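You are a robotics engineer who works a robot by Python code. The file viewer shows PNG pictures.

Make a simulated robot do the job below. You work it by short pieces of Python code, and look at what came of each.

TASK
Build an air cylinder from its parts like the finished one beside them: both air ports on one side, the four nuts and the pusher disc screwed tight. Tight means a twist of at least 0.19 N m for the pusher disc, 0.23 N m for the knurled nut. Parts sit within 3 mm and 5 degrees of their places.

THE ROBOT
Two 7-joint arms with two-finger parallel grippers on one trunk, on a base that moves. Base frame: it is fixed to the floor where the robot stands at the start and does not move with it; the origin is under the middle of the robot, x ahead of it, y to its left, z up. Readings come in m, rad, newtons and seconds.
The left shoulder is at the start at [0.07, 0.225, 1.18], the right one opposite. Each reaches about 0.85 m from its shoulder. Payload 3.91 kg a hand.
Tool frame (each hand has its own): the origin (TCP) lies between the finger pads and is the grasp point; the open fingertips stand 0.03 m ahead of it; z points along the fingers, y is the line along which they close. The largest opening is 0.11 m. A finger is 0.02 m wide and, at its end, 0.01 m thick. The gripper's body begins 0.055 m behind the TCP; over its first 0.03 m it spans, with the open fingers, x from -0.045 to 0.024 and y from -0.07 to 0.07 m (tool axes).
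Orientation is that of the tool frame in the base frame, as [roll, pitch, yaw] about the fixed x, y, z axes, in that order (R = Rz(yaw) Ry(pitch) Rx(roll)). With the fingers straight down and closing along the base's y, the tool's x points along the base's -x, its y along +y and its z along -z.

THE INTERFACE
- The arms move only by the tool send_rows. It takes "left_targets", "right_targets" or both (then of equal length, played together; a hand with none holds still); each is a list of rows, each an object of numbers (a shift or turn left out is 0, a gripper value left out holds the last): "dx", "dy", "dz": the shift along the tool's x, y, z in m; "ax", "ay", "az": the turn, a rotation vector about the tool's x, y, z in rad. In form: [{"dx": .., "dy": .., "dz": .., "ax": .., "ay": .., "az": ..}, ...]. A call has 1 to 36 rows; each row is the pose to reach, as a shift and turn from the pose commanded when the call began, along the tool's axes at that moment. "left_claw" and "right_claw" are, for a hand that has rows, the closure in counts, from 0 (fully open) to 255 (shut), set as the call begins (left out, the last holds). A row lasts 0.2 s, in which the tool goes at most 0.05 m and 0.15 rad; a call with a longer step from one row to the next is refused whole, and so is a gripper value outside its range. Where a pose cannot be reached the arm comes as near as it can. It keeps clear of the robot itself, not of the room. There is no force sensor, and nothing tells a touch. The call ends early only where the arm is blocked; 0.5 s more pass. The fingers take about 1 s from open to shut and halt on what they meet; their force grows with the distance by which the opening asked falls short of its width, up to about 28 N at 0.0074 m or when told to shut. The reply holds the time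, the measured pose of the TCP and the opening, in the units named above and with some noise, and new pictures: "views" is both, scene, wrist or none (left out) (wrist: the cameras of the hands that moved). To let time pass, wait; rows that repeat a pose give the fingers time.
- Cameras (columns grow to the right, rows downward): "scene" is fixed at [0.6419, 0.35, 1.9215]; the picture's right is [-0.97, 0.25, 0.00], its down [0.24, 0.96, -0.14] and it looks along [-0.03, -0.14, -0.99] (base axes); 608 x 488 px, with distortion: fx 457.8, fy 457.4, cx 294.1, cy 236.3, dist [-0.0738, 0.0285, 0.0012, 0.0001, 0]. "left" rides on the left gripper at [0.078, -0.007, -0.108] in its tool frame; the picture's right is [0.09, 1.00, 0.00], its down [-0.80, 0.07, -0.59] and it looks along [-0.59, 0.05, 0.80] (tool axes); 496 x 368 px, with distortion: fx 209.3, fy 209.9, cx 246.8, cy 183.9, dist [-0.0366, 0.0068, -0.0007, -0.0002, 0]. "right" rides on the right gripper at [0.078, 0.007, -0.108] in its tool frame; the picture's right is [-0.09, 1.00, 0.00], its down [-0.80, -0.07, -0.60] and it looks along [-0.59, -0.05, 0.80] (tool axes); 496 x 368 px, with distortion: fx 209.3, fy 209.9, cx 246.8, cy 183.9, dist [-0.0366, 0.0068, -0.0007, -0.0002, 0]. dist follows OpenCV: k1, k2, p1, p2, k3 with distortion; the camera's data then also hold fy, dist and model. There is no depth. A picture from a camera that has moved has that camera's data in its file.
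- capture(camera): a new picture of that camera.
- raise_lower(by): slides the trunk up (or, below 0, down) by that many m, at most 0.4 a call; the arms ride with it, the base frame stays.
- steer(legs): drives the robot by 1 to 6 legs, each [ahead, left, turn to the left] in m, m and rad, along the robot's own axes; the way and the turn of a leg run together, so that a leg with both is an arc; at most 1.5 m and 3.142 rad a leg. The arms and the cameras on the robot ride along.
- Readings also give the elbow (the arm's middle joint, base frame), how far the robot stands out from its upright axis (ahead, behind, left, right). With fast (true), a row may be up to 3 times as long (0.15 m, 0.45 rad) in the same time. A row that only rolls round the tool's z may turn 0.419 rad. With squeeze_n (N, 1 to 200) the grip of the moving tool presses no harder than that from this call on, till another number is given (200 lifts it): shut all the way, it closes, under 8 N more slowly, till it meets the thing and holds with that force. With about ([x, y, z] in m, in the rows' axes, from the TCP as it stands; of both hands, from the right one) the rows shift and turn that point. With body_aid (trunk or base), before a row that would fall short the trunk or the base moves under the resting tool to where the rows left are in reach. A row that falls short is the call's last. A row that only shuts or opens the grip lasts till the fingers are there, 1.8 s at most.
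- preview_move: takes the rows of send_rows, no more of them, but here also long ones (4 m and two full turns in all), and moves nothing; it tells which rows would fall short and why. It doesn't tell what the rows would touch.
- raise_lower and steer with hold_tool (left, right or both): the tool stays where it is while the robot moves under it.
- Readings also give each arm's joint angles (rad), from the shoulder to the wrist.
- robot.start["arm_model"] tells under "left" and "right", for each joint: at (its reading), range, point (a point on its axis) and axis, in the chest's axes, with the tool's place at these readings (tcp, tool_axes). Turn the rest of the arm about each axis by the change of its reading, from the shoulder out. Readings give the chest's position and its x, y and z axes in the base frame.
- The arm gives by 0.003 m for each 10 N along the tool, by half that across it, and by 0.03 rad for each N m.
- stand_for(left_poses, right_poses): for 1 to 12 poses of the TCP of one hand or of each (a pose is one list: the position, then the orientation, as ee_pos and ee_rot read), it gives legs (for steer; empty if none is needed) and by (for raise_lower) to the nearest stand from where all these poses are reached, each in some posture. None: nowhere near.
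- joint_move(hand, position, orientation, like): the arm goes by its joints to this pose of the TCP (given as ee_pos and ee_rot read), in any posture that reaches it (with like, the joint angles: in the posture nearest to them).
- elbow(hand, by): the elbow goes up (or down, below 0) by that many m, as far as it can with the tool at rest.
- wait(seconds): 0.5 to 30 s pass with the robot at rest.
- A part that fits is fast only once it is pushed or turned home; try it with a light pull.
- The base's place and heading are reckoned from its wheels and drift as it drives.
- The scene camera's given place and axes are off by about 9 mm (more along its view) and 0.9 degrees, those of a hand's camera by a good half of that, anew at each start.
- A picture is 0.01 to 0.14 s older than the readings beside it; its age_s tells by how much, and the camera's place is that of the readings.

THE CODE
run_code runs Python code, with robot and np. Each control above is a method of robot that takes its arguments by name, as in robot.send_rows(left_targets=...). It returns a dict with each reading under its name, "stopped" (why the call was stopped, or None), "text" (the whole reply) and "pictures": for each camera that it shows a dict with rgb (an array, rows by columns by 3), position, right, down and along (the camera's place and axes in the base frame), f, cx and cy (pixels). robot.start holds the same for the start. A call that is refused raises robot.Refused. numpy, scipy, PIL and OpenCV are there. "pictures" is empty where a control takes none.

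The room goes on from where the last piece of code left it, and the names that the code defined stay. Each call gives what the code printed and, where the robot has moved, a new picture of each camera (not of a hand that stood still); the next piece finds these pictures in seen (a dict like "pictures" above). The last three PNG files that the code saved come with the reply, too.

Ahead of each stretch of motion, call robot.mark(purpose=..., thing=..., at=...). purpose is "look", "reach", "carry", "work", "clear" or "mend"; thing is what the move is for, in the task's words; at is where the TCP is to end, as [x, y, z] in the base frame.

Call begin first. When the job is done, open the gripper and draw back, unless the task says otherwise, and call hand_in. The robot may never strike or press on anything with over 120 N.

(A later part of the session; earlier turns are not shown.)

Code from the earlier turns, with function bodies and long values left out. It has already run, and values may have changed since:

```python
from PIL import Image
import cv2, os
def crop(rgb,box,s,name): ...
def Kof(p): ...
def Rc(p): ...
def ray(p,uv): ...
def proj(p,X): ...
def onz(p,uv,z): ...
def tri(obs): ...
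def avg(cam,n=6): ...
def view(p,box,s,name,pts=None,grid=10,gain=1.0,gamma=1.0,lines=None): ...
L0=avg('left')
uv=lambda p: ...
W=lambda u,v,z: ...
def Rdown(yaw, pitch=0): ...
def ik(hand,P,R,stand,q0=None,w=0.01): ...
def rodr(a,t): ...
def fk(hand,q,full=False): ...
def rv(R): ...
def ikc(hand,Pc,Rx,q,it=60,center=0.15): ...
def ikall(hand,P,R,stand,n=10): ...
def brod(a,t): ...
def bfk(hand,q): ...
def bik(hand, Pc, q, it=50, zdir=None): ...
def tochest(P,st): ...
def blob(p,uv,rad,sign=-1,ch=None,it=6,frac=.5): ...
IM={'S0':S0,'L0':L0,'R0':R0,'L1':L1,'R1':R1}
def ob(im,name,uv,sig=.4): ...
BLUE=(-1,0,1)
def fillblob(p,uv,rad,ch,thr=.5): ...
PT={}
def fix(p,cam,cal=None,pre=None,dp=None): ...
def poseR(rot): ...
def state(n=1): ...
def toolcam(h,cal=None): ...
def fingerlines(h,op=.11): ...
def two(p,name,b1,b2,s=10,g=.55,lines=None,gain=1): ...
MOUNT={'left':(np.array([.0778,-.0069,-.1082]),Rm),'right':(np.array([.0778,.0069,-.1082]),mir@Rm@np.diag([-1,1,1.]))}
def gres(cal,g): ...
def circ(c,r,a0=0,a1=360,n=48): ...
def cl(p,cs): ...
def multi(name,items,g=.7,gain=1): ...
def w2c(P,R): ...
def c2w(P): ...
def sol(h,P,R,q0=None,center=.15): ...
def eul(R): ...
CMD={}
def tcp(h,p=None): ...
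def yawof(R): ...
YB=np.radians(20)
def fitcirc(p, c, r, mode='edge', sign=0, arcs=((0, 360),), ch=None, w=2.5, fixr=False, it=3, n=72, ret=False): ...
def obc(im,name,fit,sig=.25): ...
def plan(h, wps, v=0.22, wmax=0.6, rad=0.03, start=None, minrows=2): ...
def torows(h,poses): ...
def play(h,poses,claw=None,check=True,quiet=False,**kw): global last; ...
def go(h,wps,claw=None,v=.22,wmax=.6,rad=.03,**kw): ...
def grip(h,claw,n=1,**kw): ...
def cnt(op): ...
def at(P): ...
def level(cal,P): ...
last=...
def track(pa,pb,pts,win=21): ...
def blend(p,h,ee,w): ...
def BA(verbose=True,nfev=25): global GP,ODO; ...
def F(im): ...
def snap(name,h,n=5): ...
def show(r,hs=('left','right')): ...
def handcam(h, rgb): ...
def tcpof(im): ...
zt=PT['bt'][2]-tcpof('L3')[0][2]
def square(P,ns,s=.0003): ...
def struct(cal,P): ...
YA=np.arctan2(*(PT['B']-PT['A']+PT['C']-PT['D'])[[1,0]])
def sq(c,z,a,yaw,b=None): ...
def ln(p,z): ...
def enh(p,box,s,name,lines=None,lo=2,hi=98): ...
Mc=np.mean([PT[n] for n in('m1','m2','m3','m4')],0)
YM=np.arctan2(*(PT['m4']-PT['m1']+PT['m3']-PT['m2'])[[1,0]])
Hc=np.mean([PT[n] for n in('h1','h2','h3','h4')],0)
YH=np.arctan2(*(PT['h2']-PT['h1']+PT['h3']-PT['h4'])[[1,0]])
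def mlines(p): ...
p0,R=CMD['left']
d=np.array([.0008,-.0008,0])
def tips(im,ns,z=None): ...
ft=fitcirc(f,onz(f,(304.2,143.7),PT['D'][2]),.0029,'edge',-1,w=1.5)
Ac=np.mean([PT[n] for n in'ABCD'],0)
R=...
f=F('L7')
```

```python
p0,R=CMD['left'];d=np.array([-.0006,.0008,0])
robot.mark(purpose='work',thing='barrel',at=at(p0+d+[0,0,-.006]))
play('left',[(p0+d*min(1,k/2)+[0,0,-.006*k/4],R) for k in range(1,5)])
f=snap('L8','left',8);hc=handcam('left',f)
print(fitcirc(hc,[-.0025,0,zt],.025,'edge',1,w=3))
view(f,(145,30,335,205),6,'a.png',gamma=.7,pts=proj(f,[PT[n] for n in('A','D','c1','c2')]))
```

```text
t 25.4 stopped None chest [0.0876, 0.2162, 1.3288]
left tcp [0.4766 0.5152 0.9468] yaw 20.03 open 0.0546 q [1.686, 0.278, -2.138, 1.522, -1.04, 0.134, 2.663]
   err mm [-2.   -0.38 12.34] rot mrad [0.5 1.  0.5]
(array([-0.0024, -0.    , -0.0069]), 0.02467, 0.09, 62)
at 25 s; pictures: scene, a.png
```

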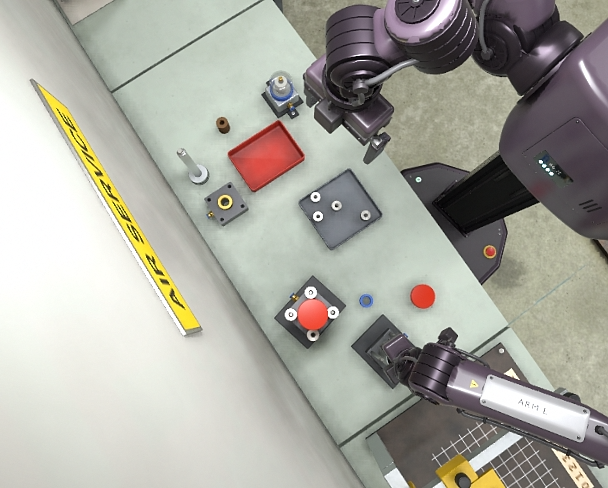

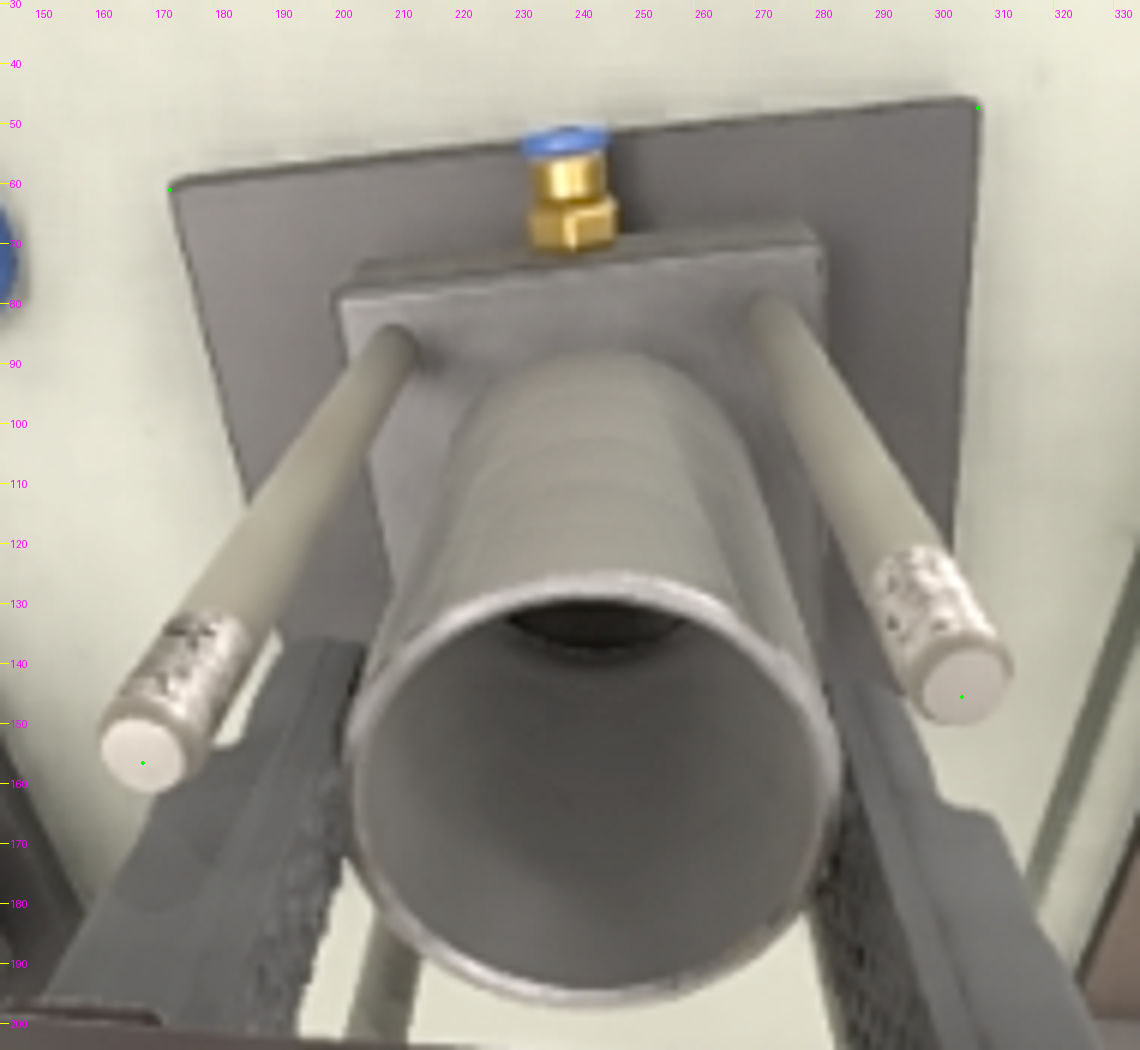

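```python
def zline(p,px,xy):
    o,d=ray(p,px);t=((np.array(xy)-o[:2])@d[:2])/(d[:2]@d[:2]);X=o+t*d;return round(X[2],4),round(np.linalg.norm(X[:2]-xy)*1000,1)
f=F('L3');k3=onz(f,(123.4,124.9),.81);print('plate bottom if top .81',zline(f,(127.9,121.3),k3[:2]))
print({n:PT[n][2].round(4) for n in PT})
# plane sweep on bench texture
def ortho(p,c,half,z,res=.0005):
    xs=np.arange(-half,half,res);X,Y=np.meshgrid(xs,xs);P=np.stack([c[0]+X.ravel(),c[1]+Y.ravel(),np.full(X.size,z)],1);q=proj(p,P).astype(np.float32)
    return cv2.remap(p['rgb'],q[:,0].reshape(X.shape),q[:,1].reshape(X.shape),cv2.INTER_CUBIC)
rows=[]
for z in(.796,.80,.804):
    rows.append(np.concatenate([ortho(F(i),(.52,.34),.07,z) for i in('L0','L1','L2','L5','R1')],1))
im=np.concatenate(rows,0).astype(float);im=np.clip((im-150)*3,0,255).astype(np.uint8);Image.fromarray(im).save('a.png')
enh(F('L6'),(100,45,160,100),14,'b.png',lo=0,hi=100)
enh(F('L3'),(0,0,140,150),7,'c.png',lo=0,hi=90,lines=[proj(F('L3'),sq(Mc,z,.038,YM)) for z in(.809,.838)]+cl(F('L3'),[(*Mc[:2],.838,.0275)]))
```

```text
plate bottom if top .81 (np.float64(0.7997), np.float64(0.1))
{'A': np.float64(0.9765), 'B': np.float64(0.9767), 'C': np.float64(0.9767), 'D': np.float64(0.9766), 'boss': np.float64(0.8451), 'c1': np.float64(0.8088), 'c2': np.float64(0.8108), 'c3': np.float64(0.8102), 'c4': np.float64(0.8115), 'disc': np.float64(0.8205), 'h1': np.float64(0.829), 'h2': np.float64(0.8289), 'h3': np.float64(0.8289), 'h4': np.float64(0.829), 'k1': np.float64(0.8072), 'k2': np.float64(0.8103), 'k3': np.float64(0.8111), 'k4': np.float64(0.8109), 'm1': np.float64(0.9886), 'm2': np.float64(0.9886), 'm3': np.float64(0.9885), 'm4': np.float64(0.9885), 'n1': np.float64(0.8231), 'n2': np.float64(0.823), 'n3': np.float64(0.8231), 'n4': np.float64(0.8231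), 'ring': np.float64(0.8047), 'scr': np.float64(0.809), 'bt': np.float64(0.898)}
at 25 s; pictures: a.png, b.png, c.png
```

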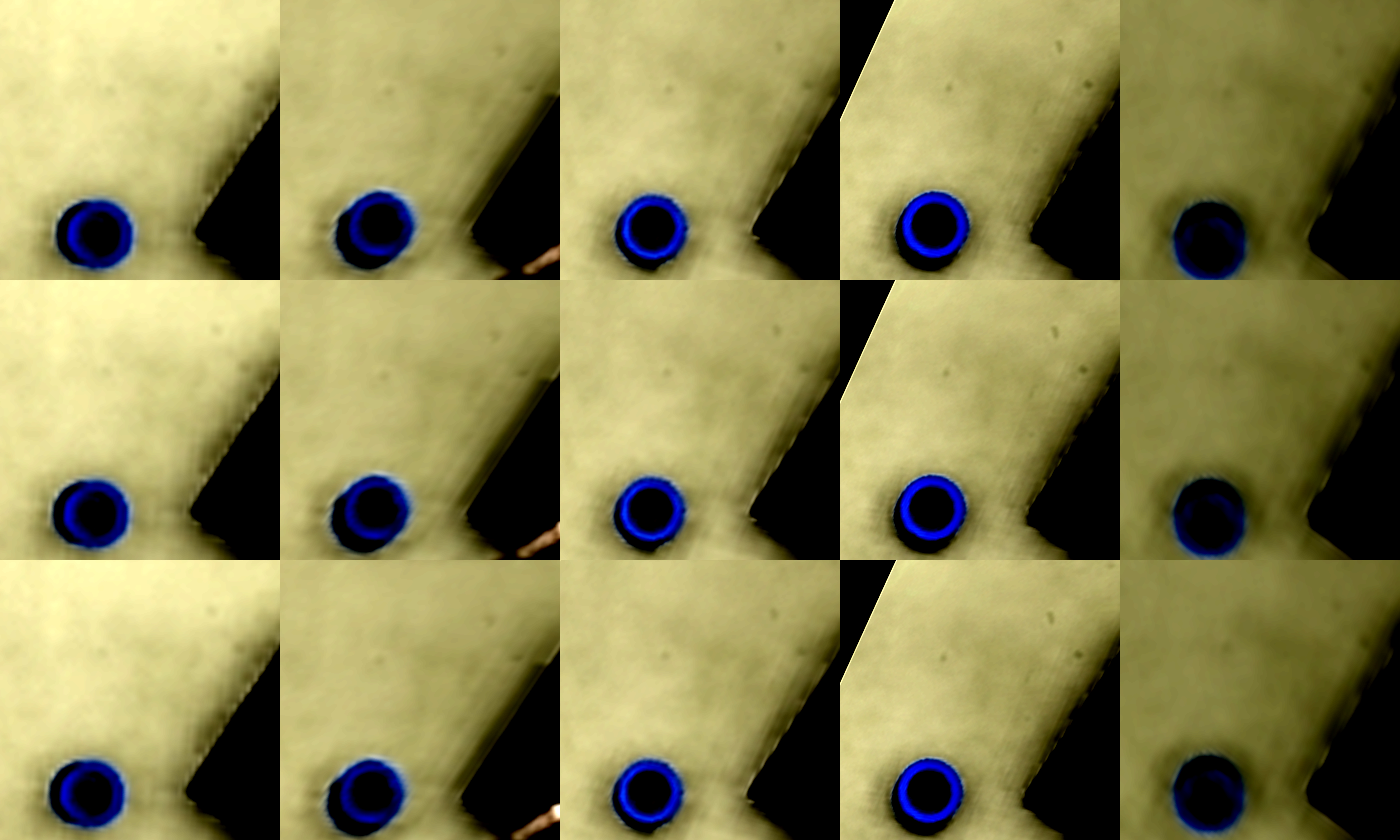

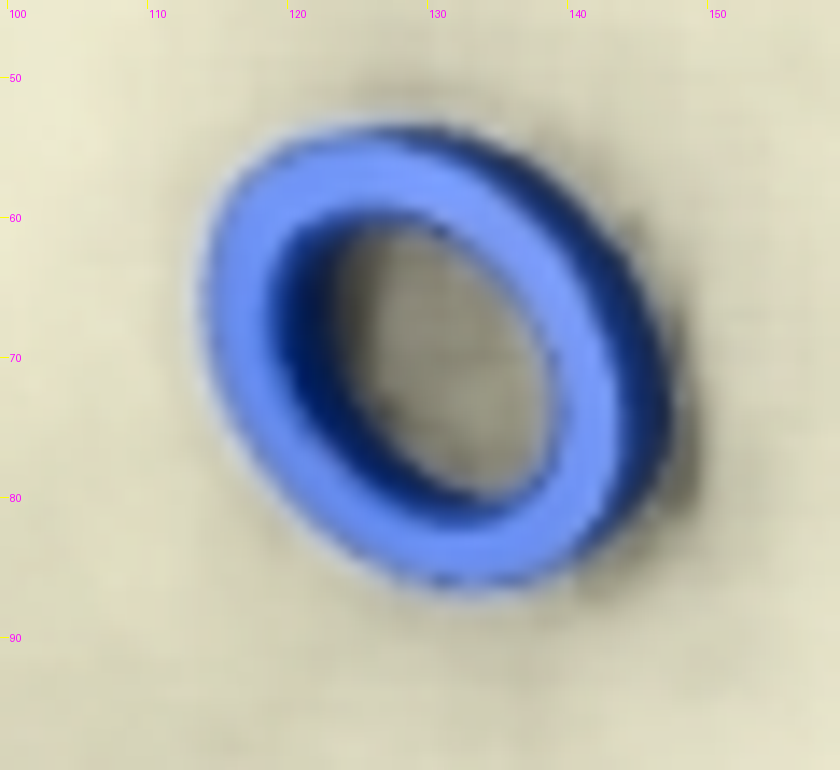

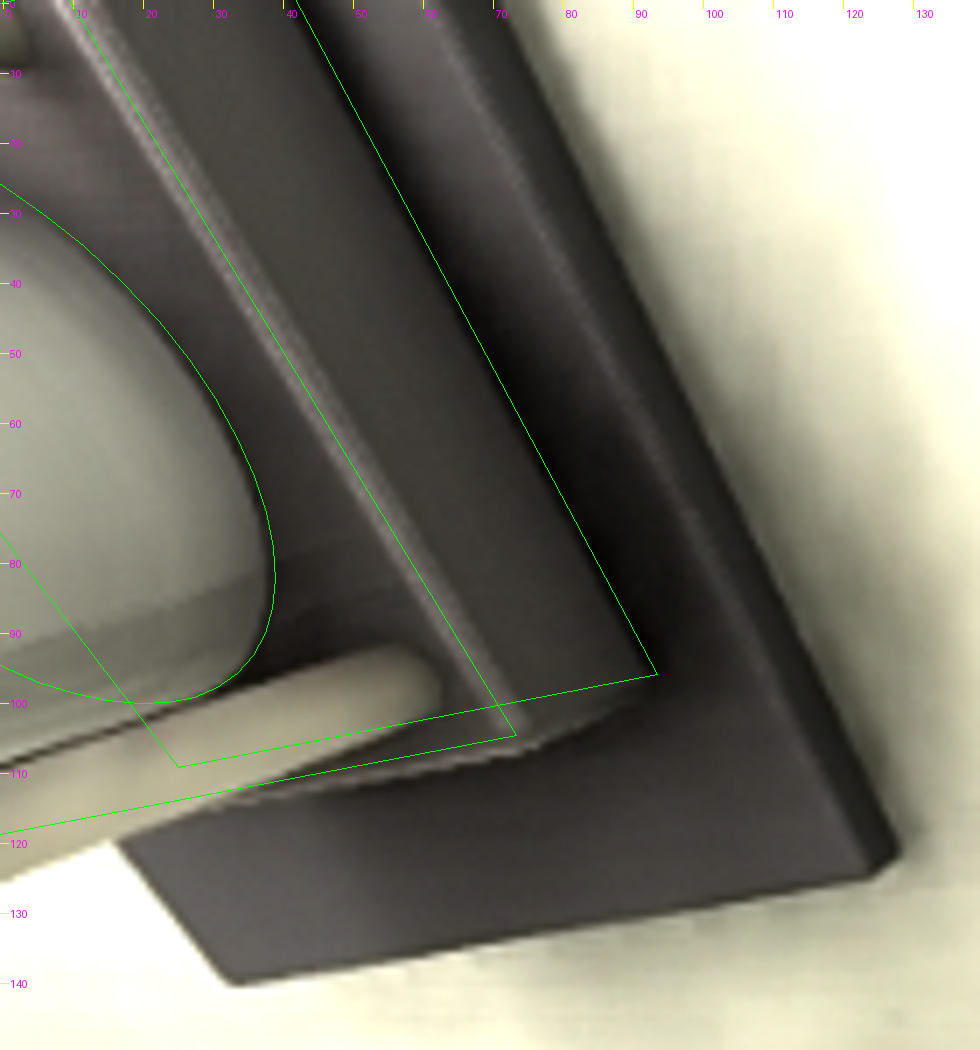

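```python
p0,R=CMD['left'];park=W(.47,.60,1.20)
print(sol('left',park,R))
robot.mark(purpose='clear',thing='barrel',at=at(park))
play('left',[(p0+[0,0,.006],R),(p0+[0,0,.0118],R)],quiet=True)
p1=CMD['left'][0]
ps=[(p1,R)]*2+plan('left',[(np.r_[p1[:2],1.06],R),(W(.58,.41,1.18),R),(park,R)],v=.2,rad=.04)
play('left',ps,claw=cnt(.074))
```

```text
(array([ 2.8472,  1.1529, -2.5656,  2.0345, -1.4661,  0.4516,  2.0496]), np.float64(0.08204435281516317), np.float64(0.0), array([0.1215, 0.4943, 0.1219]))
PREVIEW: left hand would fall short: row 16, 17 (row 16: joint 3, 5 at its end (1 is at the shoulder); short by 0.03 m and 0.0 rad; another posture of the arm reaches the last pose; with body_aid the robot looks for a place from which the rows are in reach)
at 26 s; pictures: scene
```

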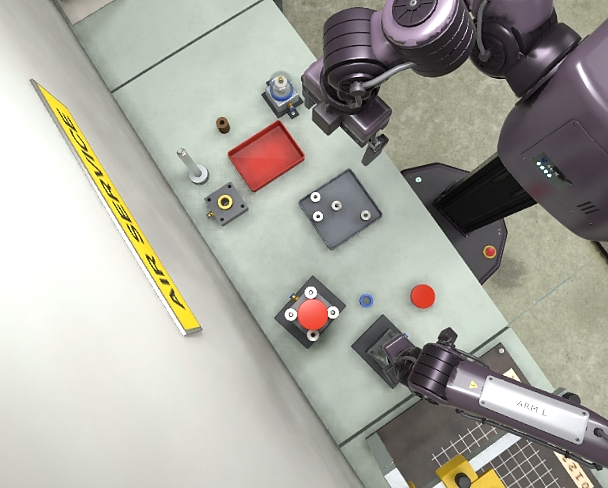

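```python
qn=np.array(last['left_joint angles'])
for P,yw,pt in[(W(.52,.56,1.17),-45,25),(W(.50,.56,1.16),-40,35),(W(.48,.54,1.16),-35,35),(W(.55,.58,1.16),-55,35)]:
    Rk=Rdown(np.radians(yw),np.radians(pt));s_=sol('left',P,Rk,qn);print(s_)
    q=dict(L0);Rq=Rk@MOUNT['left'][1];q.update(position=P+Rk@MOUNT['left'][0],right=Rq[:,0],down=Rq[:,1],along=Rq[:,2]);print(uv(q['position']),proj(q,[[*Ac[:2],z] for z in(.84,.97,1.05)]).round(0).tolist())
    ps=plan('left',[(np.r_[p1[:2],1.06],R),(W(.58,.41,1.18),Rdown(np.radians((yw+20)/2),np.radians(pt/2))),(P,Rk)],v=.2,rad=.04);print(len(ps),robot.preview_move(left_targets=torows('left',ps))['text'])
```

```text
(array([ 2.0686,  1.4435, -1.8139,  1.954 , -1.4489,  0.4512,  0.8674]), np.float64(8.326672684688674e-17), np.float64(0.017218564482186505), array([0.1201, 0.5197, 0.0238]))
[0.4636 0.6618 1.2352] [[239.0, 114.0], [236.0, 157.0], [233.0, 190.0]]
15 every row is in reach
(array([ 1.1503,  1.6709, -0.9831,  2.06  , -1.2231,  0.5318,  0.9188]), np.float64(2.0770370905276122e-16), np.float64(0.2429995608314799), array([0.0597, 0.5248, 0.0161]))
[0.43   0.6648 1.204 ] [[239.0, 87.0], [235.0, 136.0], [232.0, 172.0]]
15 every row is in reach
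(array([ 0.9377,  1.8329, -0.8377,  2.2295, -1.0151,  0.5266,  1.1111]), np.float64(2.830524433501838e-16), np.float64(0.28379724006837703), array([0.0242, 0.5182, 0.0487]))
[0.4012 0.6383 1.204 ] [[241.0, 85.0], [237.0, 135.0], [235.0, 170.0]]
15 every row is in reach
(array([ 2.0665,  1.3573, -1.954 ,  1.6977, -1.3576,  0.6597,  0.5398]), np.float64(3.433175098891678e-16), np.float64(0.1085103550970532), array([0.1428, 0.5139, 0.033 ]))
[0.5095 0.6993 1.204 ] [[245.0, 88.0], [242.0, 137.0], [239.0, 172.0]]
17 every row is in reach
at 26 s; pictures: scene
```

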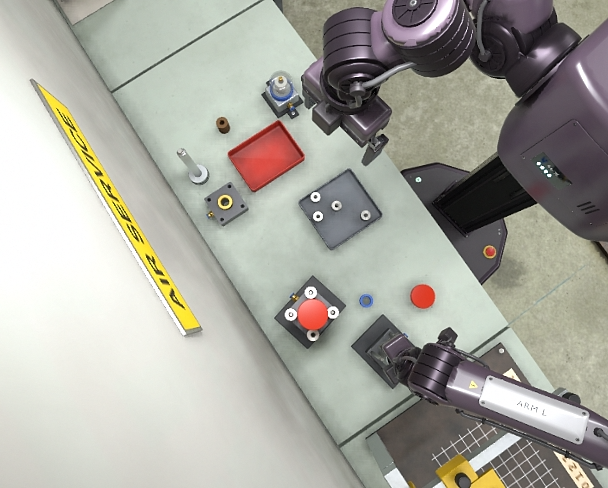

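```python
park=W(.56,.565,1.165);Rk=Rdown(np.radians(-55),np.radians(30));print(sol('left',park,Rk,qn))
robot.mark(purpose='clear',thing='barrel',at=at(park))
ps=[(p1,R)]*2+plan('left',[(np.r_[p1[:2],1.06],R),(W(.59,.41,1.18),Rdown(np.radians(-15),np.radians(12))),(park,Rk)],v=.2,rad=.04)
play('left',ps,claw=cnt(.074))
f=snap('L9','left',8)
view(f,(190,60,300,200),7,'a.png',gamma=.7,lines=cl(f,[(*Ac[:2],.839,.0275),(*Ac[:2],.939,.0275)])+[proj(f,sq(Ac,.839,.039,YA))],pts=proj(f,[PT[n] for n in 'ABCD']))
```

```text
(array([ 2.139 ,  1.2858, -2.0151,  1.7318, -1.3462,  0.6117,  0.6289]), np.float64(1.3597399555105182e-16), np.float64(0.11988171008648552), array([0.1577, 0.5074, 0.0482]))
t 30.7 stopped None chest [0.0902, 0.2187, 1.3261]
left tcp [0.3389 0.7201 1.1652] yaw -54.92 open 0.0747 q [2.3, 1.274, -2.203, 1.756, -1.286, 0.644, 0.656]
   err mm [-1.62  1.19  0.19] rot mrad [-0.  -1.6  2.1]
at 31 s; pictures: scene, left, a.png
```

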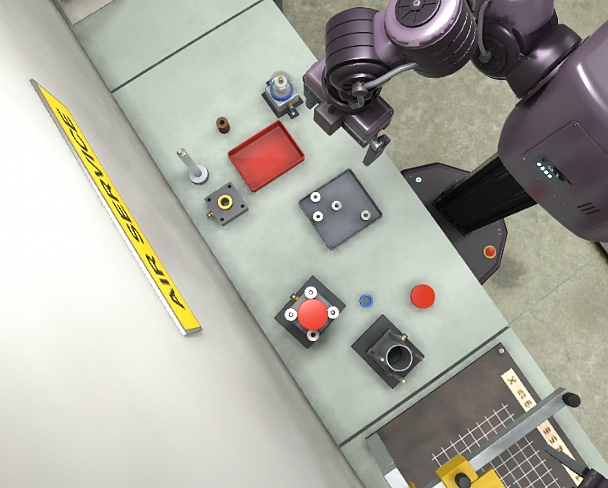

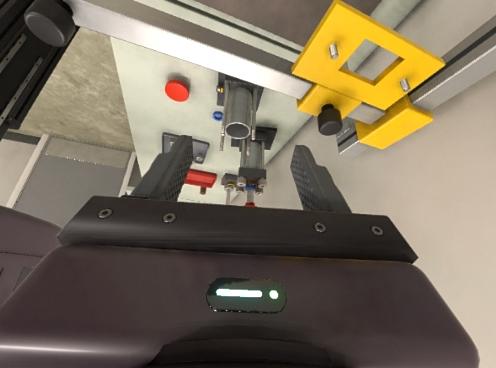

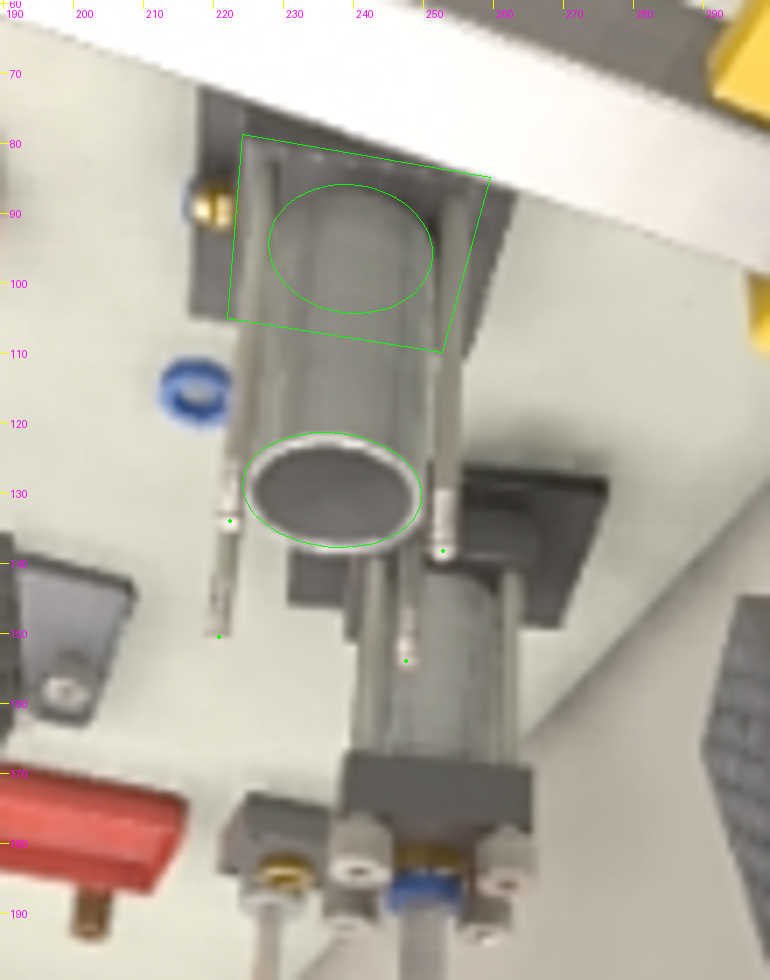

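```python
P=W(.66,-.25,1.15);R=Rdown(YB);s_=sol('right',P,R);print(s_);qB=s_[0];q0=np.array(last['right_joint angles'])
for s in np.linspace(0,1,9):
    p,Rr,pts,ax=fk('right',q0+(qB-q0)*s,True);print(uv(c2w(p)[0]),Rr[:,2],uv(c2w(pts[3])[0]),uv(c2w(pts[4])[0]))
for k,Pp,y in[('piston',[.825,-.024,.98],20),('p hi',W(.70,-.22,1.10),25),('mid',W(.58,.05,1.16),50),('asm hi',[*Ac[:2],1.16],70),('asm',[*Ac[:2],1.02],70),('cap',[*Hc[:2],.835],20),('cap asm',[*Ac[:2],.975],210),('cap asm hi',[*Ac[:2],1.08],210)]+[(n,[*PT[n][:2],.99],70) for n in'ABCD']+[(n,[*PT[n][:2],.835],70) for n in('n1','n2','n3','n4')]:
    print(k,sol('right',np.array(Pp),Rdown(np.radians(y)))[:3])
```

```text
(array([ 2.5292,  1.2764, -2.4682,  1.5368, -1.4661,  0.2382,  1.8672]), np.float64(0.08498502207362661), np.float64(0.0), array([ 0.137 , -0.5088,  0.0724]))
[ 0.5394 -0.0594  1.3144] [ 0.0028  0.0015 -1.    ] [ 0.2732 -0.2131  1.5681] [ 0.4867 -0.0247  1.5448]
[ 0.5556 -0.1373  1.3264] [ 0.188   0.142  -0.9719] [ 0.2266 -0.2606  1.5216] [ 0.4795 -0.1327  1.5576]
[ 0.5637 -0.1959  1.3037] [ 0.3177  0.2665 -0.91  ] [ 0.2051 -0.2974  1.4612] [ 0.4724 -0.2253  1.532 ]
[ 0.5782 -0.2216  1.2575] [ 0.3772  0.3759 -0.8464] [ 0.2111 -0.3216  1.4006] [ 0.4828 -0.2855  1.4812]
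[ 0.6023 -0.2156  1.2066] [ 0.3688  0.4578 -0.809 ] [ 0.2404 -0.3335  1.3529] [ 0.515  -0.3074  1.4276]
[ 0.6304 -0.1929  1.1651] [ 0.3106  0.486  -0.8169] [ 0.2838 -0.3346  1.3276] [ 0.56   -0.2969  1.39  ]
[ 0.657  -0.1762  1.1394] [ 0.2356  0.4302 -0.8715] [ 0.3289 -0.3277  1.3289] [ 0.6045 -0.2692  1.3766]
[ 0.6803 -0.187   1.134 ] [ 0.1779  0.2723 -0.9456] [ 0.3635 -0.3162  1.3549] [ 0.6377 -0.2424  1.3865]
[ 0.6967 -0.2371  1.1563] [ 0.1484  0.0231 -0.9887] [ 0.3776 -0.3026  1.3984] [ 0.654  -0.2326  1.4163]
piston (array([ 1.5947,  0.8833, -2.132 ,  0.687 , -1.2166,  0.4217,  1.6035]), np.float64(4.611102534756203e-16), np.float64(0.249474260493187))
p hi (array([ 2.1468,  1.179 , -2.238 ,  1.4424, -1.4661,  0.2242,  1.8434]), np.float64(0.0030282020919301105), np.float64(0.0))
mid (array([ 2.3901,  0.793 , -2.1817,  2.1553, -1.2823,  0.4626,  2.4602]), np.float64(1.0007415106216802e-16), np.float64(0.1837506878944326))
asm hi (array([ 2.2094, -0.13  , -2.1098,  1.3774, -1.0687,  0.7361,  2.377 ]), np.float64(4.1471139848547707e-16), np.float64(0.27143676616026713))
asm (array([ 1.8198, -0.1282, -2.0758,  1.2933, -1.1123,  0.3794,  2.3019]), np.float64(1.2412670766236366e-16), np.float64(0.2732239862150091))
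cap (array([ 1.2349,  0.7843, -1.8789,  0.8096, -1.0021,  0.1828,  1.8445]), np.float64(3.188872858294072e-16), np.float64(0.4639861353667265))
cap asm (array([ 1.6845, -0.136 , -2.0633,  1.2179, -1.1245,  0.2754, -0.1999]), np.float64(1.8619006149354548e-16), np.float64(0.2654078177839671))
cap asm hi (array([ 1.9951, -0.1237, -2.0903,  1.3583, -1.0897,  0.5276, -0.0883]), np.float64(2.4196749845665633e-16), np.float64(0.27774535798851496))
A (array([ 1.7665, -0.0086, -2.0635,  1.4755, -1.0945,  0.2394,  2.3483]), np.float64(1.4946834900704541e-16), np.float64(0.3715771457758996))
B (array([ 1.7225, -0.0838, -2.0903,  1.1885, -1.1222,  0.3324,  2.1636]), np.float64(2.1898779786837934e-16), np.float64(0.3176154952167919))
C (array([ 1.683 , -0.2899, -2.1052,  0.9541, -1.1514,  0.4068,  2.1573]), np.float64(6.938893903907228e-17), np.float64(0.11155058392967371))
D (array([ 1.7308, -0.1942, -2.0426,  1.2787, -1.1269,  0.2902,  2.356 ]), np.float64(1.8410966031475738e-16), np.float64(0.20722003356776436))
n1 (array([ 1.0049,  1.1654, -1.6873,  1.8078, -0.9813, -0.3508,  1.4033]), np.float64(1.6653345369377348e-16), np.float64(0.48477399927982856))
n2 (array([ 1.1129,  1.0117, -1.774 ,  1.744 , -1.0135, -0.3317,  1.5172]), np.float64(1.6653345369377348e-16), np.float64(0.4525608466759887))
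n3 (array([ 1.0073,  1.0916, -1.7293,  1.9051, -0.9998, -0.4448,  1.5574]), np.float64(3.188872858294072e-16), np.float64(0.46629496873732146))
n4 (array([ 1.0219,  0.9431, -1.8099,  1.9969, -1.0361, -0.5616,  1.7919]), np.float64(9.614813431917819e-17), np.float64(0.4300154121838484))
at 31 s; pictures: none, as the robot has not moved
```

```python
P=W(.68,-.19,1.09);R=Rdown(YB);s_=sol('right',P,R);print(s_);qB=s_[0]
path=[c2w(fk('right',q0+(qB-q0)*s)[0])[0] for s in np.linspace(0,1,9)];print(np.array([uv(p) for p in path]))
if s_[1]<1e-4 and s_[2]>.05:
    robot.mark(purpose='reach',thing='piston',at=[.825,-.024,.98])
    last=robot.joint_move(hand='right',position=at(P),orientation=eul(R),like=[float(a) for a in qB]);CMD['right']=(np.array(at(P)),R);show(last,['right'])
    f=snap('R3','right',8)
    view(f,(110,60,300,225),6,'a.png',gamma=.8,pts=proj(f,[PT[n] for n in('h1','h2','h3','h4')]),lines=cl(f,[(.825,-.024,.81,.0245),(.825,-.024,.985,.009)]))
```

```text
(array([ 2.1316,  1.2235, -2.2006,  1.5963, -1.4661,  0.1797,  2.051 ]), np.float64(0.0016151432365722872), np.float64(0.0), array([ 0.1729, -0.5019,  0.0528]))
[[ 0.5394 -0.0594  1.3144]
 [ 0.5572 -0.1304  1.318 ]
 [ 0.5673 -0.184   1.291 ]
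 [ 0.58   -0.2085  1.2424]
 [ 0.5984 -0.2037  1.1872]
 [ 0.6191 -0.1813  1.1381]
 [ 0.6391 -0.1599  1.102 ]
 [ 0.6589 -0.1585  1.0834]
 [ 0.6806 -0.1897  1.09  ]]
at 31 s; pictures: none, as the robot has not moved
```

```python
for z in(1.03,1.07,1.11,1.17):
    print('z',z)
    for u in(.55,.62,.68,.74,.77):
        print('  u',u,[(lambda s_:round(s_[2],2) if s_[1]<1e-4 else -1)(sol('right',W(u,v,z),Rdown(YB))).__float__() for v in(-.3,-.22,-.15,-.08,0,.1)])
```

```text
z 1.03
  u 0.55 [0.53, 0.4, -1.0, 0.05, 0.18, 0.32]
  u 0.62 [-1.0, 0.0, 0.05, 0.13, 0.22, 0.32]
  u 0.68 [0.07, 0.09, 0.13, 0.18, 0.24, 0.31]
  u 0.74 [0.14, 0.15, 0.18, 0.21, 0.26, 0.3]
  u 0.77 [0.16, 0.17, 0.2, 0.23, 0.26, 0.29]
z 1.07
  u 0.55 [0.43, 0.4, -1.0, -1.0, 0.14, 0.31]
  u 0.62 [-1.0, -1.0, -1.0, 0.07, 0.18, 0.3]
  u 0.68 [-1.0, 0.01, 0.06, 0.13, 0.21, 0.3]
  u 0.74 [0.07, 0.09, 0.13, 0.17, 0.23, 0.28]
  u 0.77 [0.09, 0.11, 0.15, 0.18, 0.23, 0.27]
z 1.11
  u 0.55 [0.36, 0.38, -1.0, -1.0, 0.11, 0.29]
  u 0.62 [-1.0, -1.0, -1.0, 0.02, 0.15, 0.29]
  u 0.68 [-1.0, -1.0, 0.01, 0.09, 0.18, 0.28]
  u 0.74 [-1.0, 0.03, 0.07, 0.13, 0.2, 0.26]
  u 0.77 [0.02, 0.06, 0.1, 0.14, 0.2, 0.25]
z 1.17
  u 0.55 [0.26, 0.28, -1.0, -1.0, 0.06, 0.26]
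  u 0.62 [-1.0, -1.0, -1.0, -1.0, 0.1, 0.26]
  u 0.68 [-1.0, -1.0, -1.0, 0.03, 0.14, 0.25]
  u 0.74 [-1.0, -1.0, 0.0, 0.07, 0.15, 0.23]
  u 0.77 [-1.0, -1.0, 0.02, 0.08, 0.15, 0.22]
at 31 s; pictures: none, as the robot has not moved
```

```python
def camat(h,P,R):
    q=dict(L0);Rq=R@MOUNT[h][1];q.update(position=P+R@MOUNT[h][0],right=Rq[:,0],down=Rq[:,1],along=Rq[:,2]);return fix(q,h)
P=np.array(at(W(.73,-.14,1.11)));R=Rdown(np.radians(-10));s_=sol('right',P,R);print(s_);qB=s_[0]
print(proj(camat('right',P,R),[[.825,-.024,.81],[.825,-.024,.99],Hc]))
path=[c2w(fk('right',q0+(qB-q0)*s)[0])[0] for s in np.linspace(0,1,9)];print(np.array([uv(p) for p in path]))
```

```text
(array([ 2.1259,  0.9635, -2.2597,  1.4461, -1.3923,  0.3301,  2.6561]), np.float64(2.9893669801409083e-16), np.float64(0.07380295433045769), array([ 0.2302, -0.4629,  0.0866]))
[[195.099  145.9142]
 [170.5831 202.3716]
 [230.6955 111.3707]]
[[ 0.5394 -0.0594  1.3144]
 [ 0.5608 -0.1265  1.3171]
 [ 0.5772 -0.1727  1.2863]
 [ 0.5981 -0.1848  1.2343]
 [ 0.6236 -0.1642  1.1786]
 [ 0.6484 -0.1272  1.1317]
 [ 0.671  -0.0979  1.0993]
 [ 0.6965 -0.0985  1.0874]
 [ 0.73   -0.1401  1.11  ]]
at 31 s; pictures: none, as the robot has not moved
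```

```python
P=np.array(at(W(.71,-.12,1.11)));R=Rdown(np.radians(-12));s_=sol('right',P,R);print(s_);qB=s_[0]
print(proj(camat('right',P,R),[[.825,-.024,.81],[.825,-.024,.99],Hc]))
robot.mark(purpose='reach',thing='piston',at=[.825,-.024,.98])
last=robot.joint_move(hand='right',position=at(P),orientation=eul(R),like=[float(a) for a in qB]);CMD['right']=(P,R);show(last,['right'])
f=snap('R3','right',8)
view(f,(130,70,290,225),7,'a.png',gamma=.8,pts=proj(f,[PT[n] for n in('h1','h2','h3','h4')]),lines=cl(f,[(.825,-.024,.81,.0245),(.825,-.024,.985,.009)]))
```

```text
(array([ 2.1564,  0.9939, -2.2539,  1.5718, -1.3937,  0.306 ,  2.7844]), np.float64(2.603703785810335e-16), np.float64(0.07235032073228331), array([ 0.2214, -0.4683,  0.0876]))
[[197.1571 159.0435]
 [175.1132 218.1586]
 [229.9043 126.6579]]
t 36.0 stopped None chest [0.0912, 0.2202, 1.3284]
right tcp [0.7102 0.1229 1.1097] yaw -12.22 open 0.1102 q [2.138, 1.016, -2.22, 1.587, -1.408, 0.284, 2.787]
   err mm [ 0.75  0.35 -0.3 ] rot mrad [ 2.7  1.5 -3.8]
at 36 s; pictures: scene, right, a.png
```

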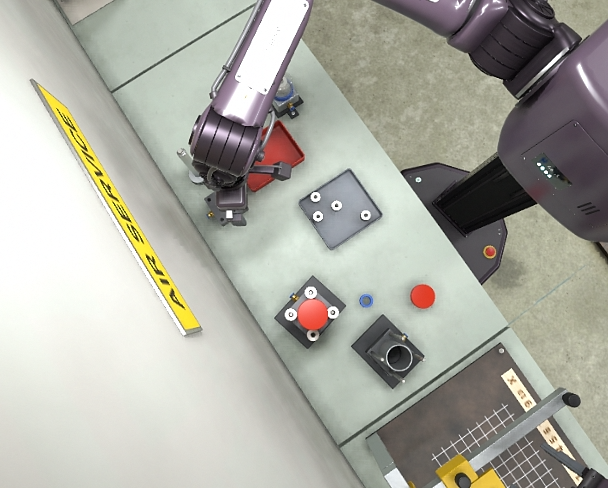

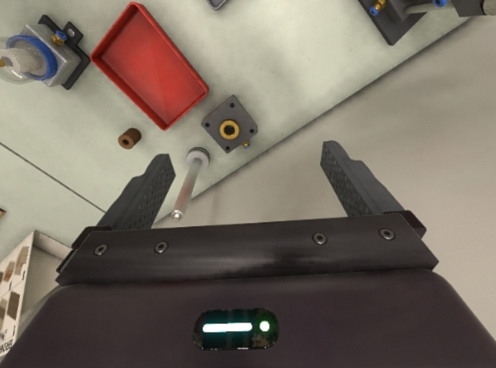

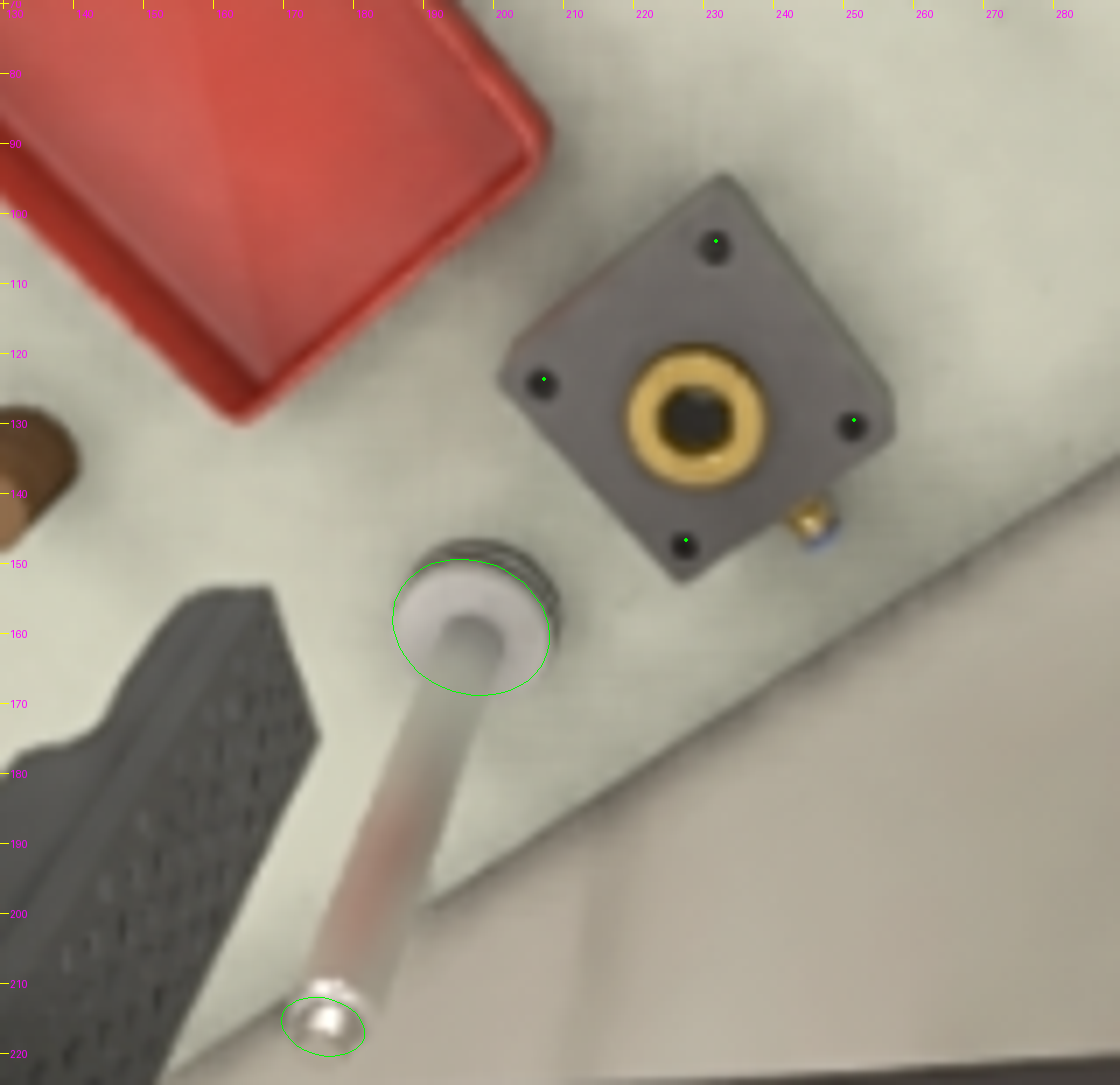

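```python
for n in('h1','h2','h3','h4'): ob('R3',n,blob(f,proj(f,PT[n])[0]+[0,1],4),.25)
pc=np.array([.825,-.024,.814])
obc('R3','pt',fitcirc(f,onz(f,(196.7,160.3),.814),.024,'edge',-1,arcs=((60,290),),w=2),.4)
obc('S0','pt',fitcirc(F('S0'),onz(F('S0'),(197.1,173.2),.814),.024,'edge',-1,arcs=((-20,250),),w=2),.4)
ob('R1','pt',(164.9,142.3),.5)
obc('R3','bush',fitcirc(f,onz(f,(229,129.6),.841),.0175,'edge',-1,ch=(1,0,-1)),.3)
obc('R1','bush',fitcirc(F('R1'),[*Hc[:2],.841],.0175,'edge',-1,ch=(1,0,-1)),.3)
obc('S0','bush',fitcirc(F('S0'),[*Hc[:2],.841],.0175,'edge',-1,ch=(1,0,-1)),.3)
sd=BA(['R1','R3'])
for n in('pt','bush','h1','h2','h3','h4'):print(n,PT[n],sd[n])
f=F('R3');pc=PT['pt'];print(zline(F('S0'),(179,150.2),pc[:2]),zline(f,(175.6,218.3),pc[:2]))
multi('a.png',[(f,(160,140,215,228),11),(F('S0'),(170,140,212,190),12)],g=1.2,gain=1.3)
multi('b.png',[(f,(160,140,215,228),11,cl(f,[(*pc[:2],.799,.0245),(*pc,.0245),(*pc,.009),(*pc[:2],.978,.009),(*pc[:2],.99,.006)])),(F('S0'),(170,140,212,190),12,cl(F('S0'),[(*pc[:2],.799,.0245),(*pc,.0245),(*pc,.009),(*pc[:2],.978,.009),(*pc[:2],.99,.006)]))],g=1.2,gain=1.3)
```

```text
R3 pt (array([ 0.8243, -0.0217,  0.814 ]), 0.02315, 0.1, 37)
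S0 pt (array([ 0.8229, -0.0206,  0.814 ]), 0.02328, 0.05, 54)
R3 bush (array([0.7705, 0.0729, 0.841 ]), 0.01806, 0.09, 72)
R1 bush (array([0.7687, 0.0736, 0.841 ]), 0.0187, 0.12, 72)
S0 bush (array([0.7689, 0.0744, 0.841 ]), 0.01832, 0.07, 72)
scene [-0.0036  0.0058 -0.0049  0.0043 -0.0167 -0.0048] sd [0.0033 0.003  0.0016 0.0027 0.003  0.0014]
left [ 0.0016  0.0053  0.0005  0.003   0.0086 -0.0033] sd [0.0002 0.0006 0.0011 0.0016 0.0011 0.0008]
right [ 0.0002 -0.0004  0.0042  0.0034  0.0063 -0.0013] sd [0.0002 0.0006 0.0011 0.0014 0.0011 0.0009]
cost 46.6 274 grip rms 0.5
R1 rms 0.26 [-0.1  0.1  0.2  0.5  0.4  0.2] {'A': [1.1, 0.5], 'B': [0.5, 0.9]}
R3 rms 0.06 [-0.4  0.3 -0.2  0.4  0.8  0. ] {}
pt [ 0.824  -0.0223  0.8115] [0.0017 0.0016 0.0039]
bush [0.7696 0.0732 0.8399] [0.0012 0.0008 0.003 ]
h1 [0.7519 0.0346 0.8287] [0.0008 0.0007 0.0017]
h2 [0.8084 0.0549 0.8287] [0.0009 0.0007 0.0017]
h3 [0.788  0.1114 0.8286] [0.0009 0.0006 0.0017]
h4 [0.7316 0.0911 0.8287] [0.0008 0.0006 0.0017]
(np.float64(0.9906), np.float64(0.3)) (np.float64(0.9896), np.float64(0.0))
at 36 s; pictures: a.png, b.png
```

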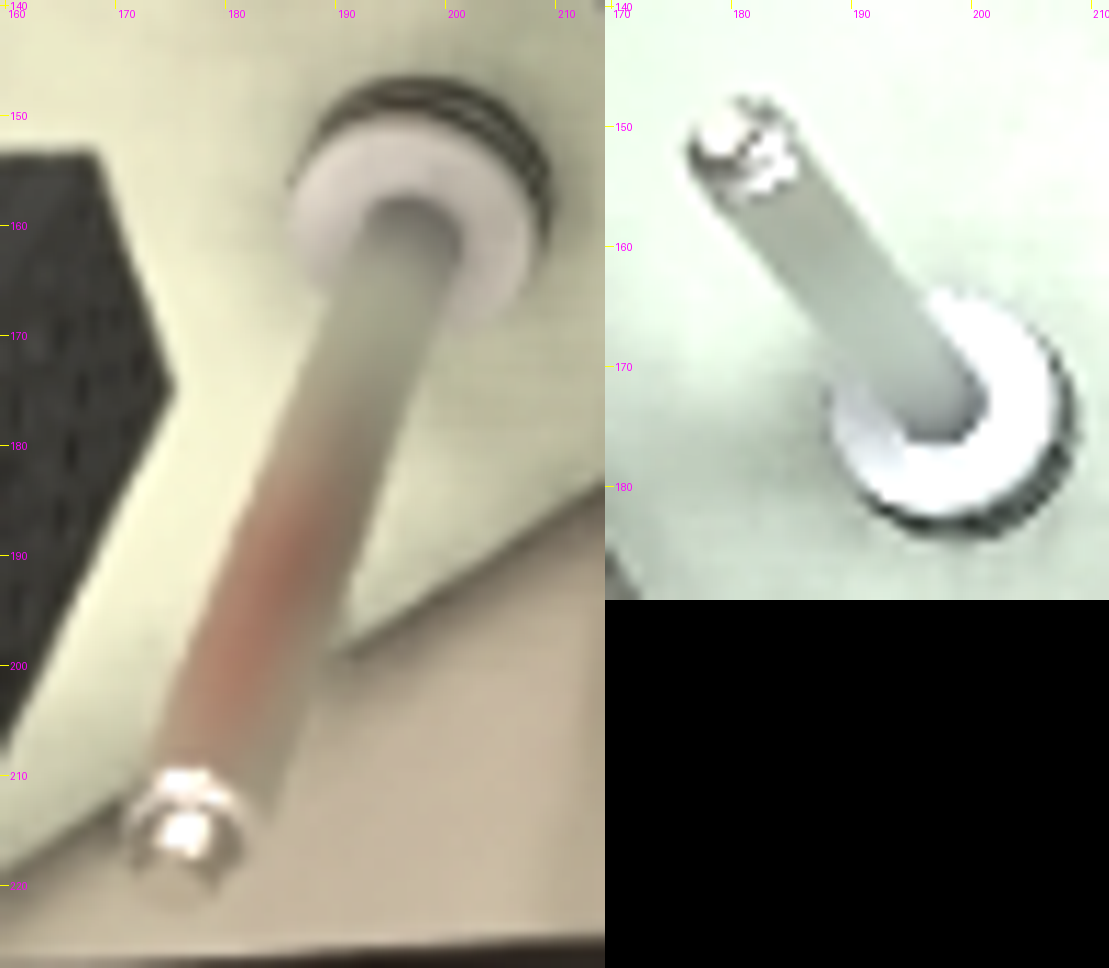

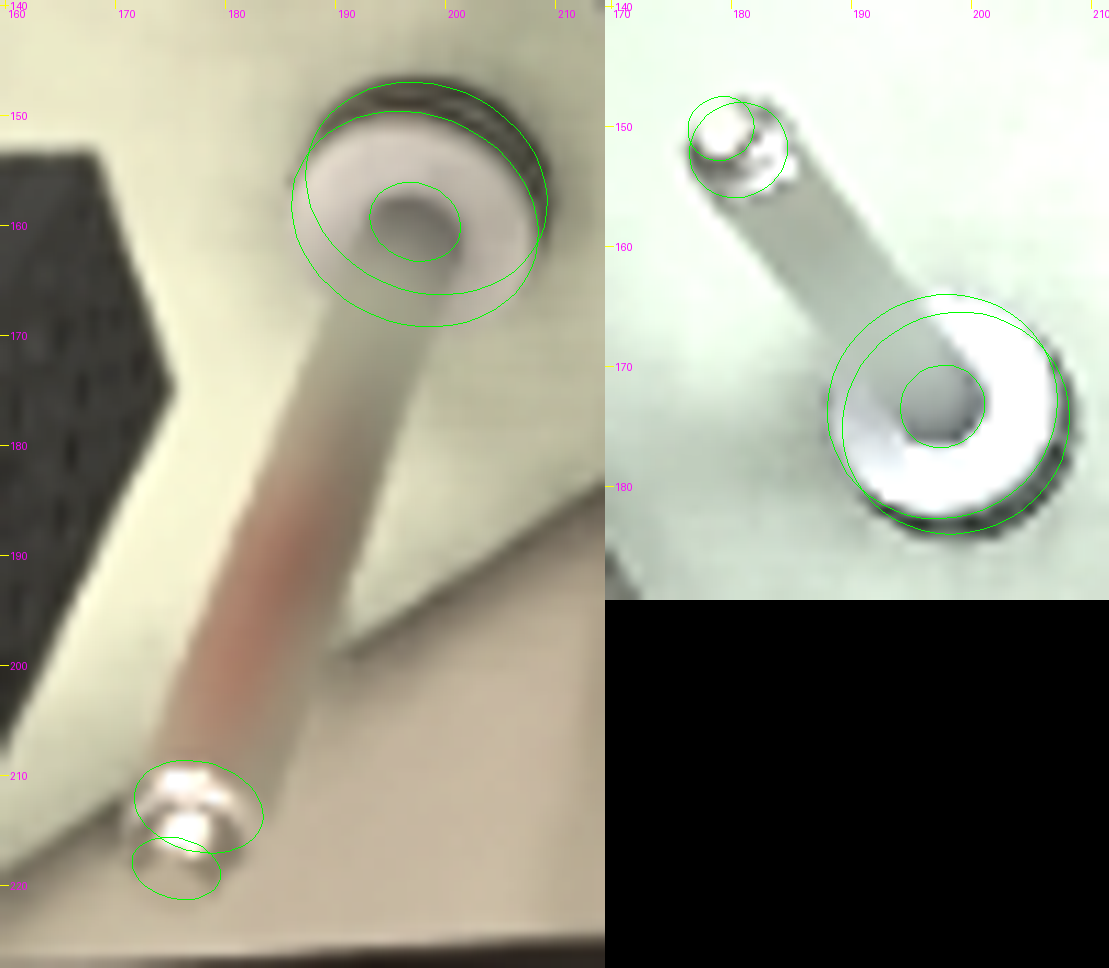

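```python
R=Rdown(YB);g=np.r_[pc[:2],.968]
robot.mark(purpose='reach',thing='piston',at=at(g))
go('right',[(np.r_[pc[:2],1.05],R),(g,R)],claw=cnt(.05),v=.18,rad=.025)
f=snap('R4','right',8)
view(f,(190,70,300,215),7,'a.png',gamma=.9,lines=cl(f,[(*pc[:2],.799,.0245),(*pc,.0235),(*pc,.009),(*pc[:2],.978,.009),(*pc[:2],.99,.006)]))
```

```text
t 38.5 stopped None chest [0.0912, 0.219, 1.3269]
right tcp [ 0.8249 -0.0209  0.9673] yaw 19.85 open 0.0497 q [1.607, 0.89, -2.204, 0.735, -1.152, 0.454, 1.667]
   err mm [ 0.88  1.36 -0.68] rot mrad [ 1.   1.8 -2.6]
at 38 s; pictures: scene, right, a.png
```

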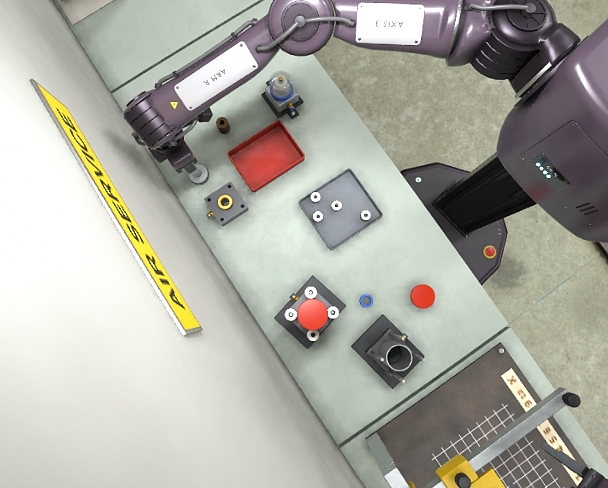

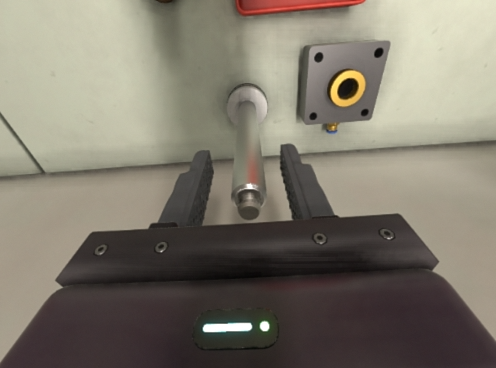

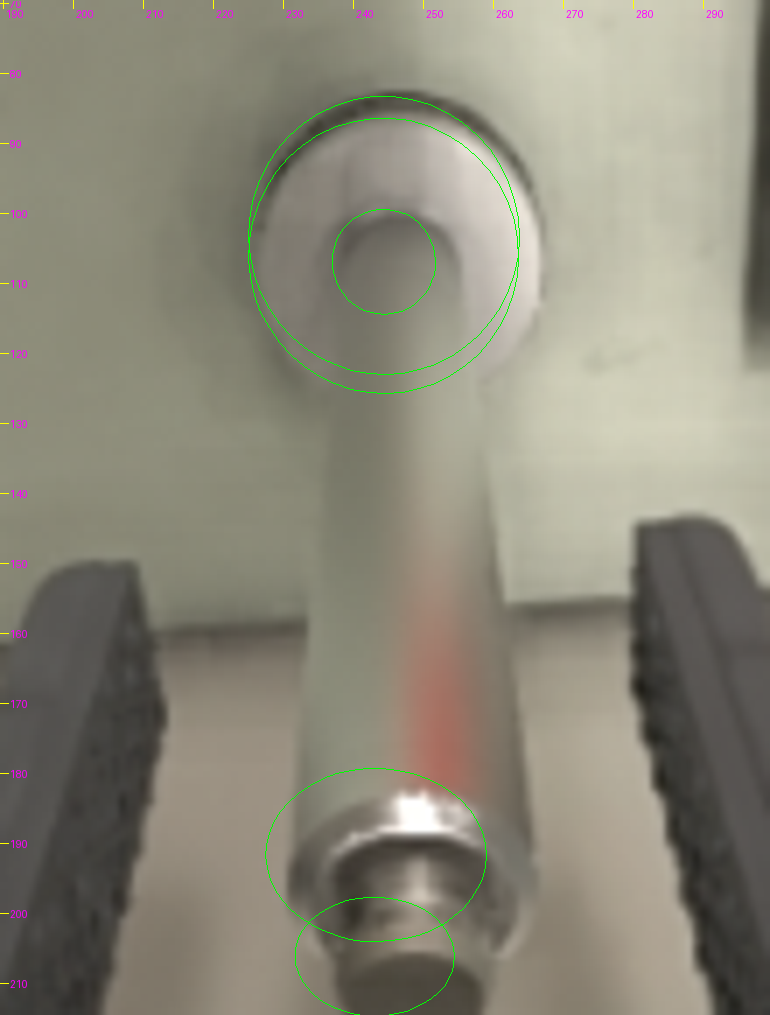

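```python
for n in('h1','h2','h3','h4'):
    g_=proj(f,PT[n])[0];o=blob(f,g_,6);print(n,o,np.array(o)-g_);ob('R4',n,o,.3)
obc('R4','pt',fitcirc(f,onz(f,(246.5,107),pc[2]),.024,'edge',-1,arcs=((80,300),),w=2),.4)
obc('R4','bush',fitcirc(f,PT['bush'],.018,'edge',-1,ch=(1,0,-1),w=3),.4)
sd=BA(['R1','R3','R4']);pc=PT['pt'];print(pc,sd['pt']);f=F('R4');P,Rr=tcpof('R4');print(P,'piston in tool',Rr.T@(pc-P))
view(f,(220,170,280,225),14,'a.png',gamma=.8,lines=cl(f,[(*pc[:2],.978,.01),(*pc[:2],.992,.006)]))
```

```text
h1 (318.29, 56.97) [ 1.5101 -0.1204]
h2 (312.69, 115.86) [1.3323 0.0306]
h3 (364.22, 112.04) [1.509 0.038]
h4 (378.27, 52.33) [ 1.9187 -0.1794]
R4 pt (array([ 0.8235, -0.0195,  0.8115]), 0.02434, 0.15, 44)
R4 bush (array([0.7695, 0.0747, 0.8399]), 0.01797, 0.1, 72)
scene [-0.0037  0.0057 -0.0042  0.004  -0.0164 -0.0048] sd [0.0032 0.003  0.0015 0.0027 0.0029 0.0013]
left [ 0.0017  0.0052  0.0004  0.0027  0.0082 -0.0034] sd [0.0002 0.0006 0.0011 0.0015 0.0011 0.0008]
right [ 0.0001 -0.0005  0.0041  0.0031  0.0069 -0.0015] sd [0.0002 0.0006 0.0011 0.0013 0.001  0.0008]
cost 48.3 286 grip rms 0.51
R1 rms 0.26 [-0.1  0.2  0.1  0.6  0.4  0.3] {'A': [1.1, 0.5], 'B': [0.5, 0.9]}
R3 rms 0.06 [-0.6  0.4 -0.2  0.6  1.   0.1] {}
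R4 rms 0.06 [ 0.1 -0.3 -0.1 -0.4 -0.1 -0.1] {}
[ 0.8224 -0.0203  0.8155] [0.0009 0.0007 0.0023]
[ 0.8249 -0.0213  0.9672] piston in tool [0.0018 0.0016 0.1517]
at 38 s; pictures: a.png
```

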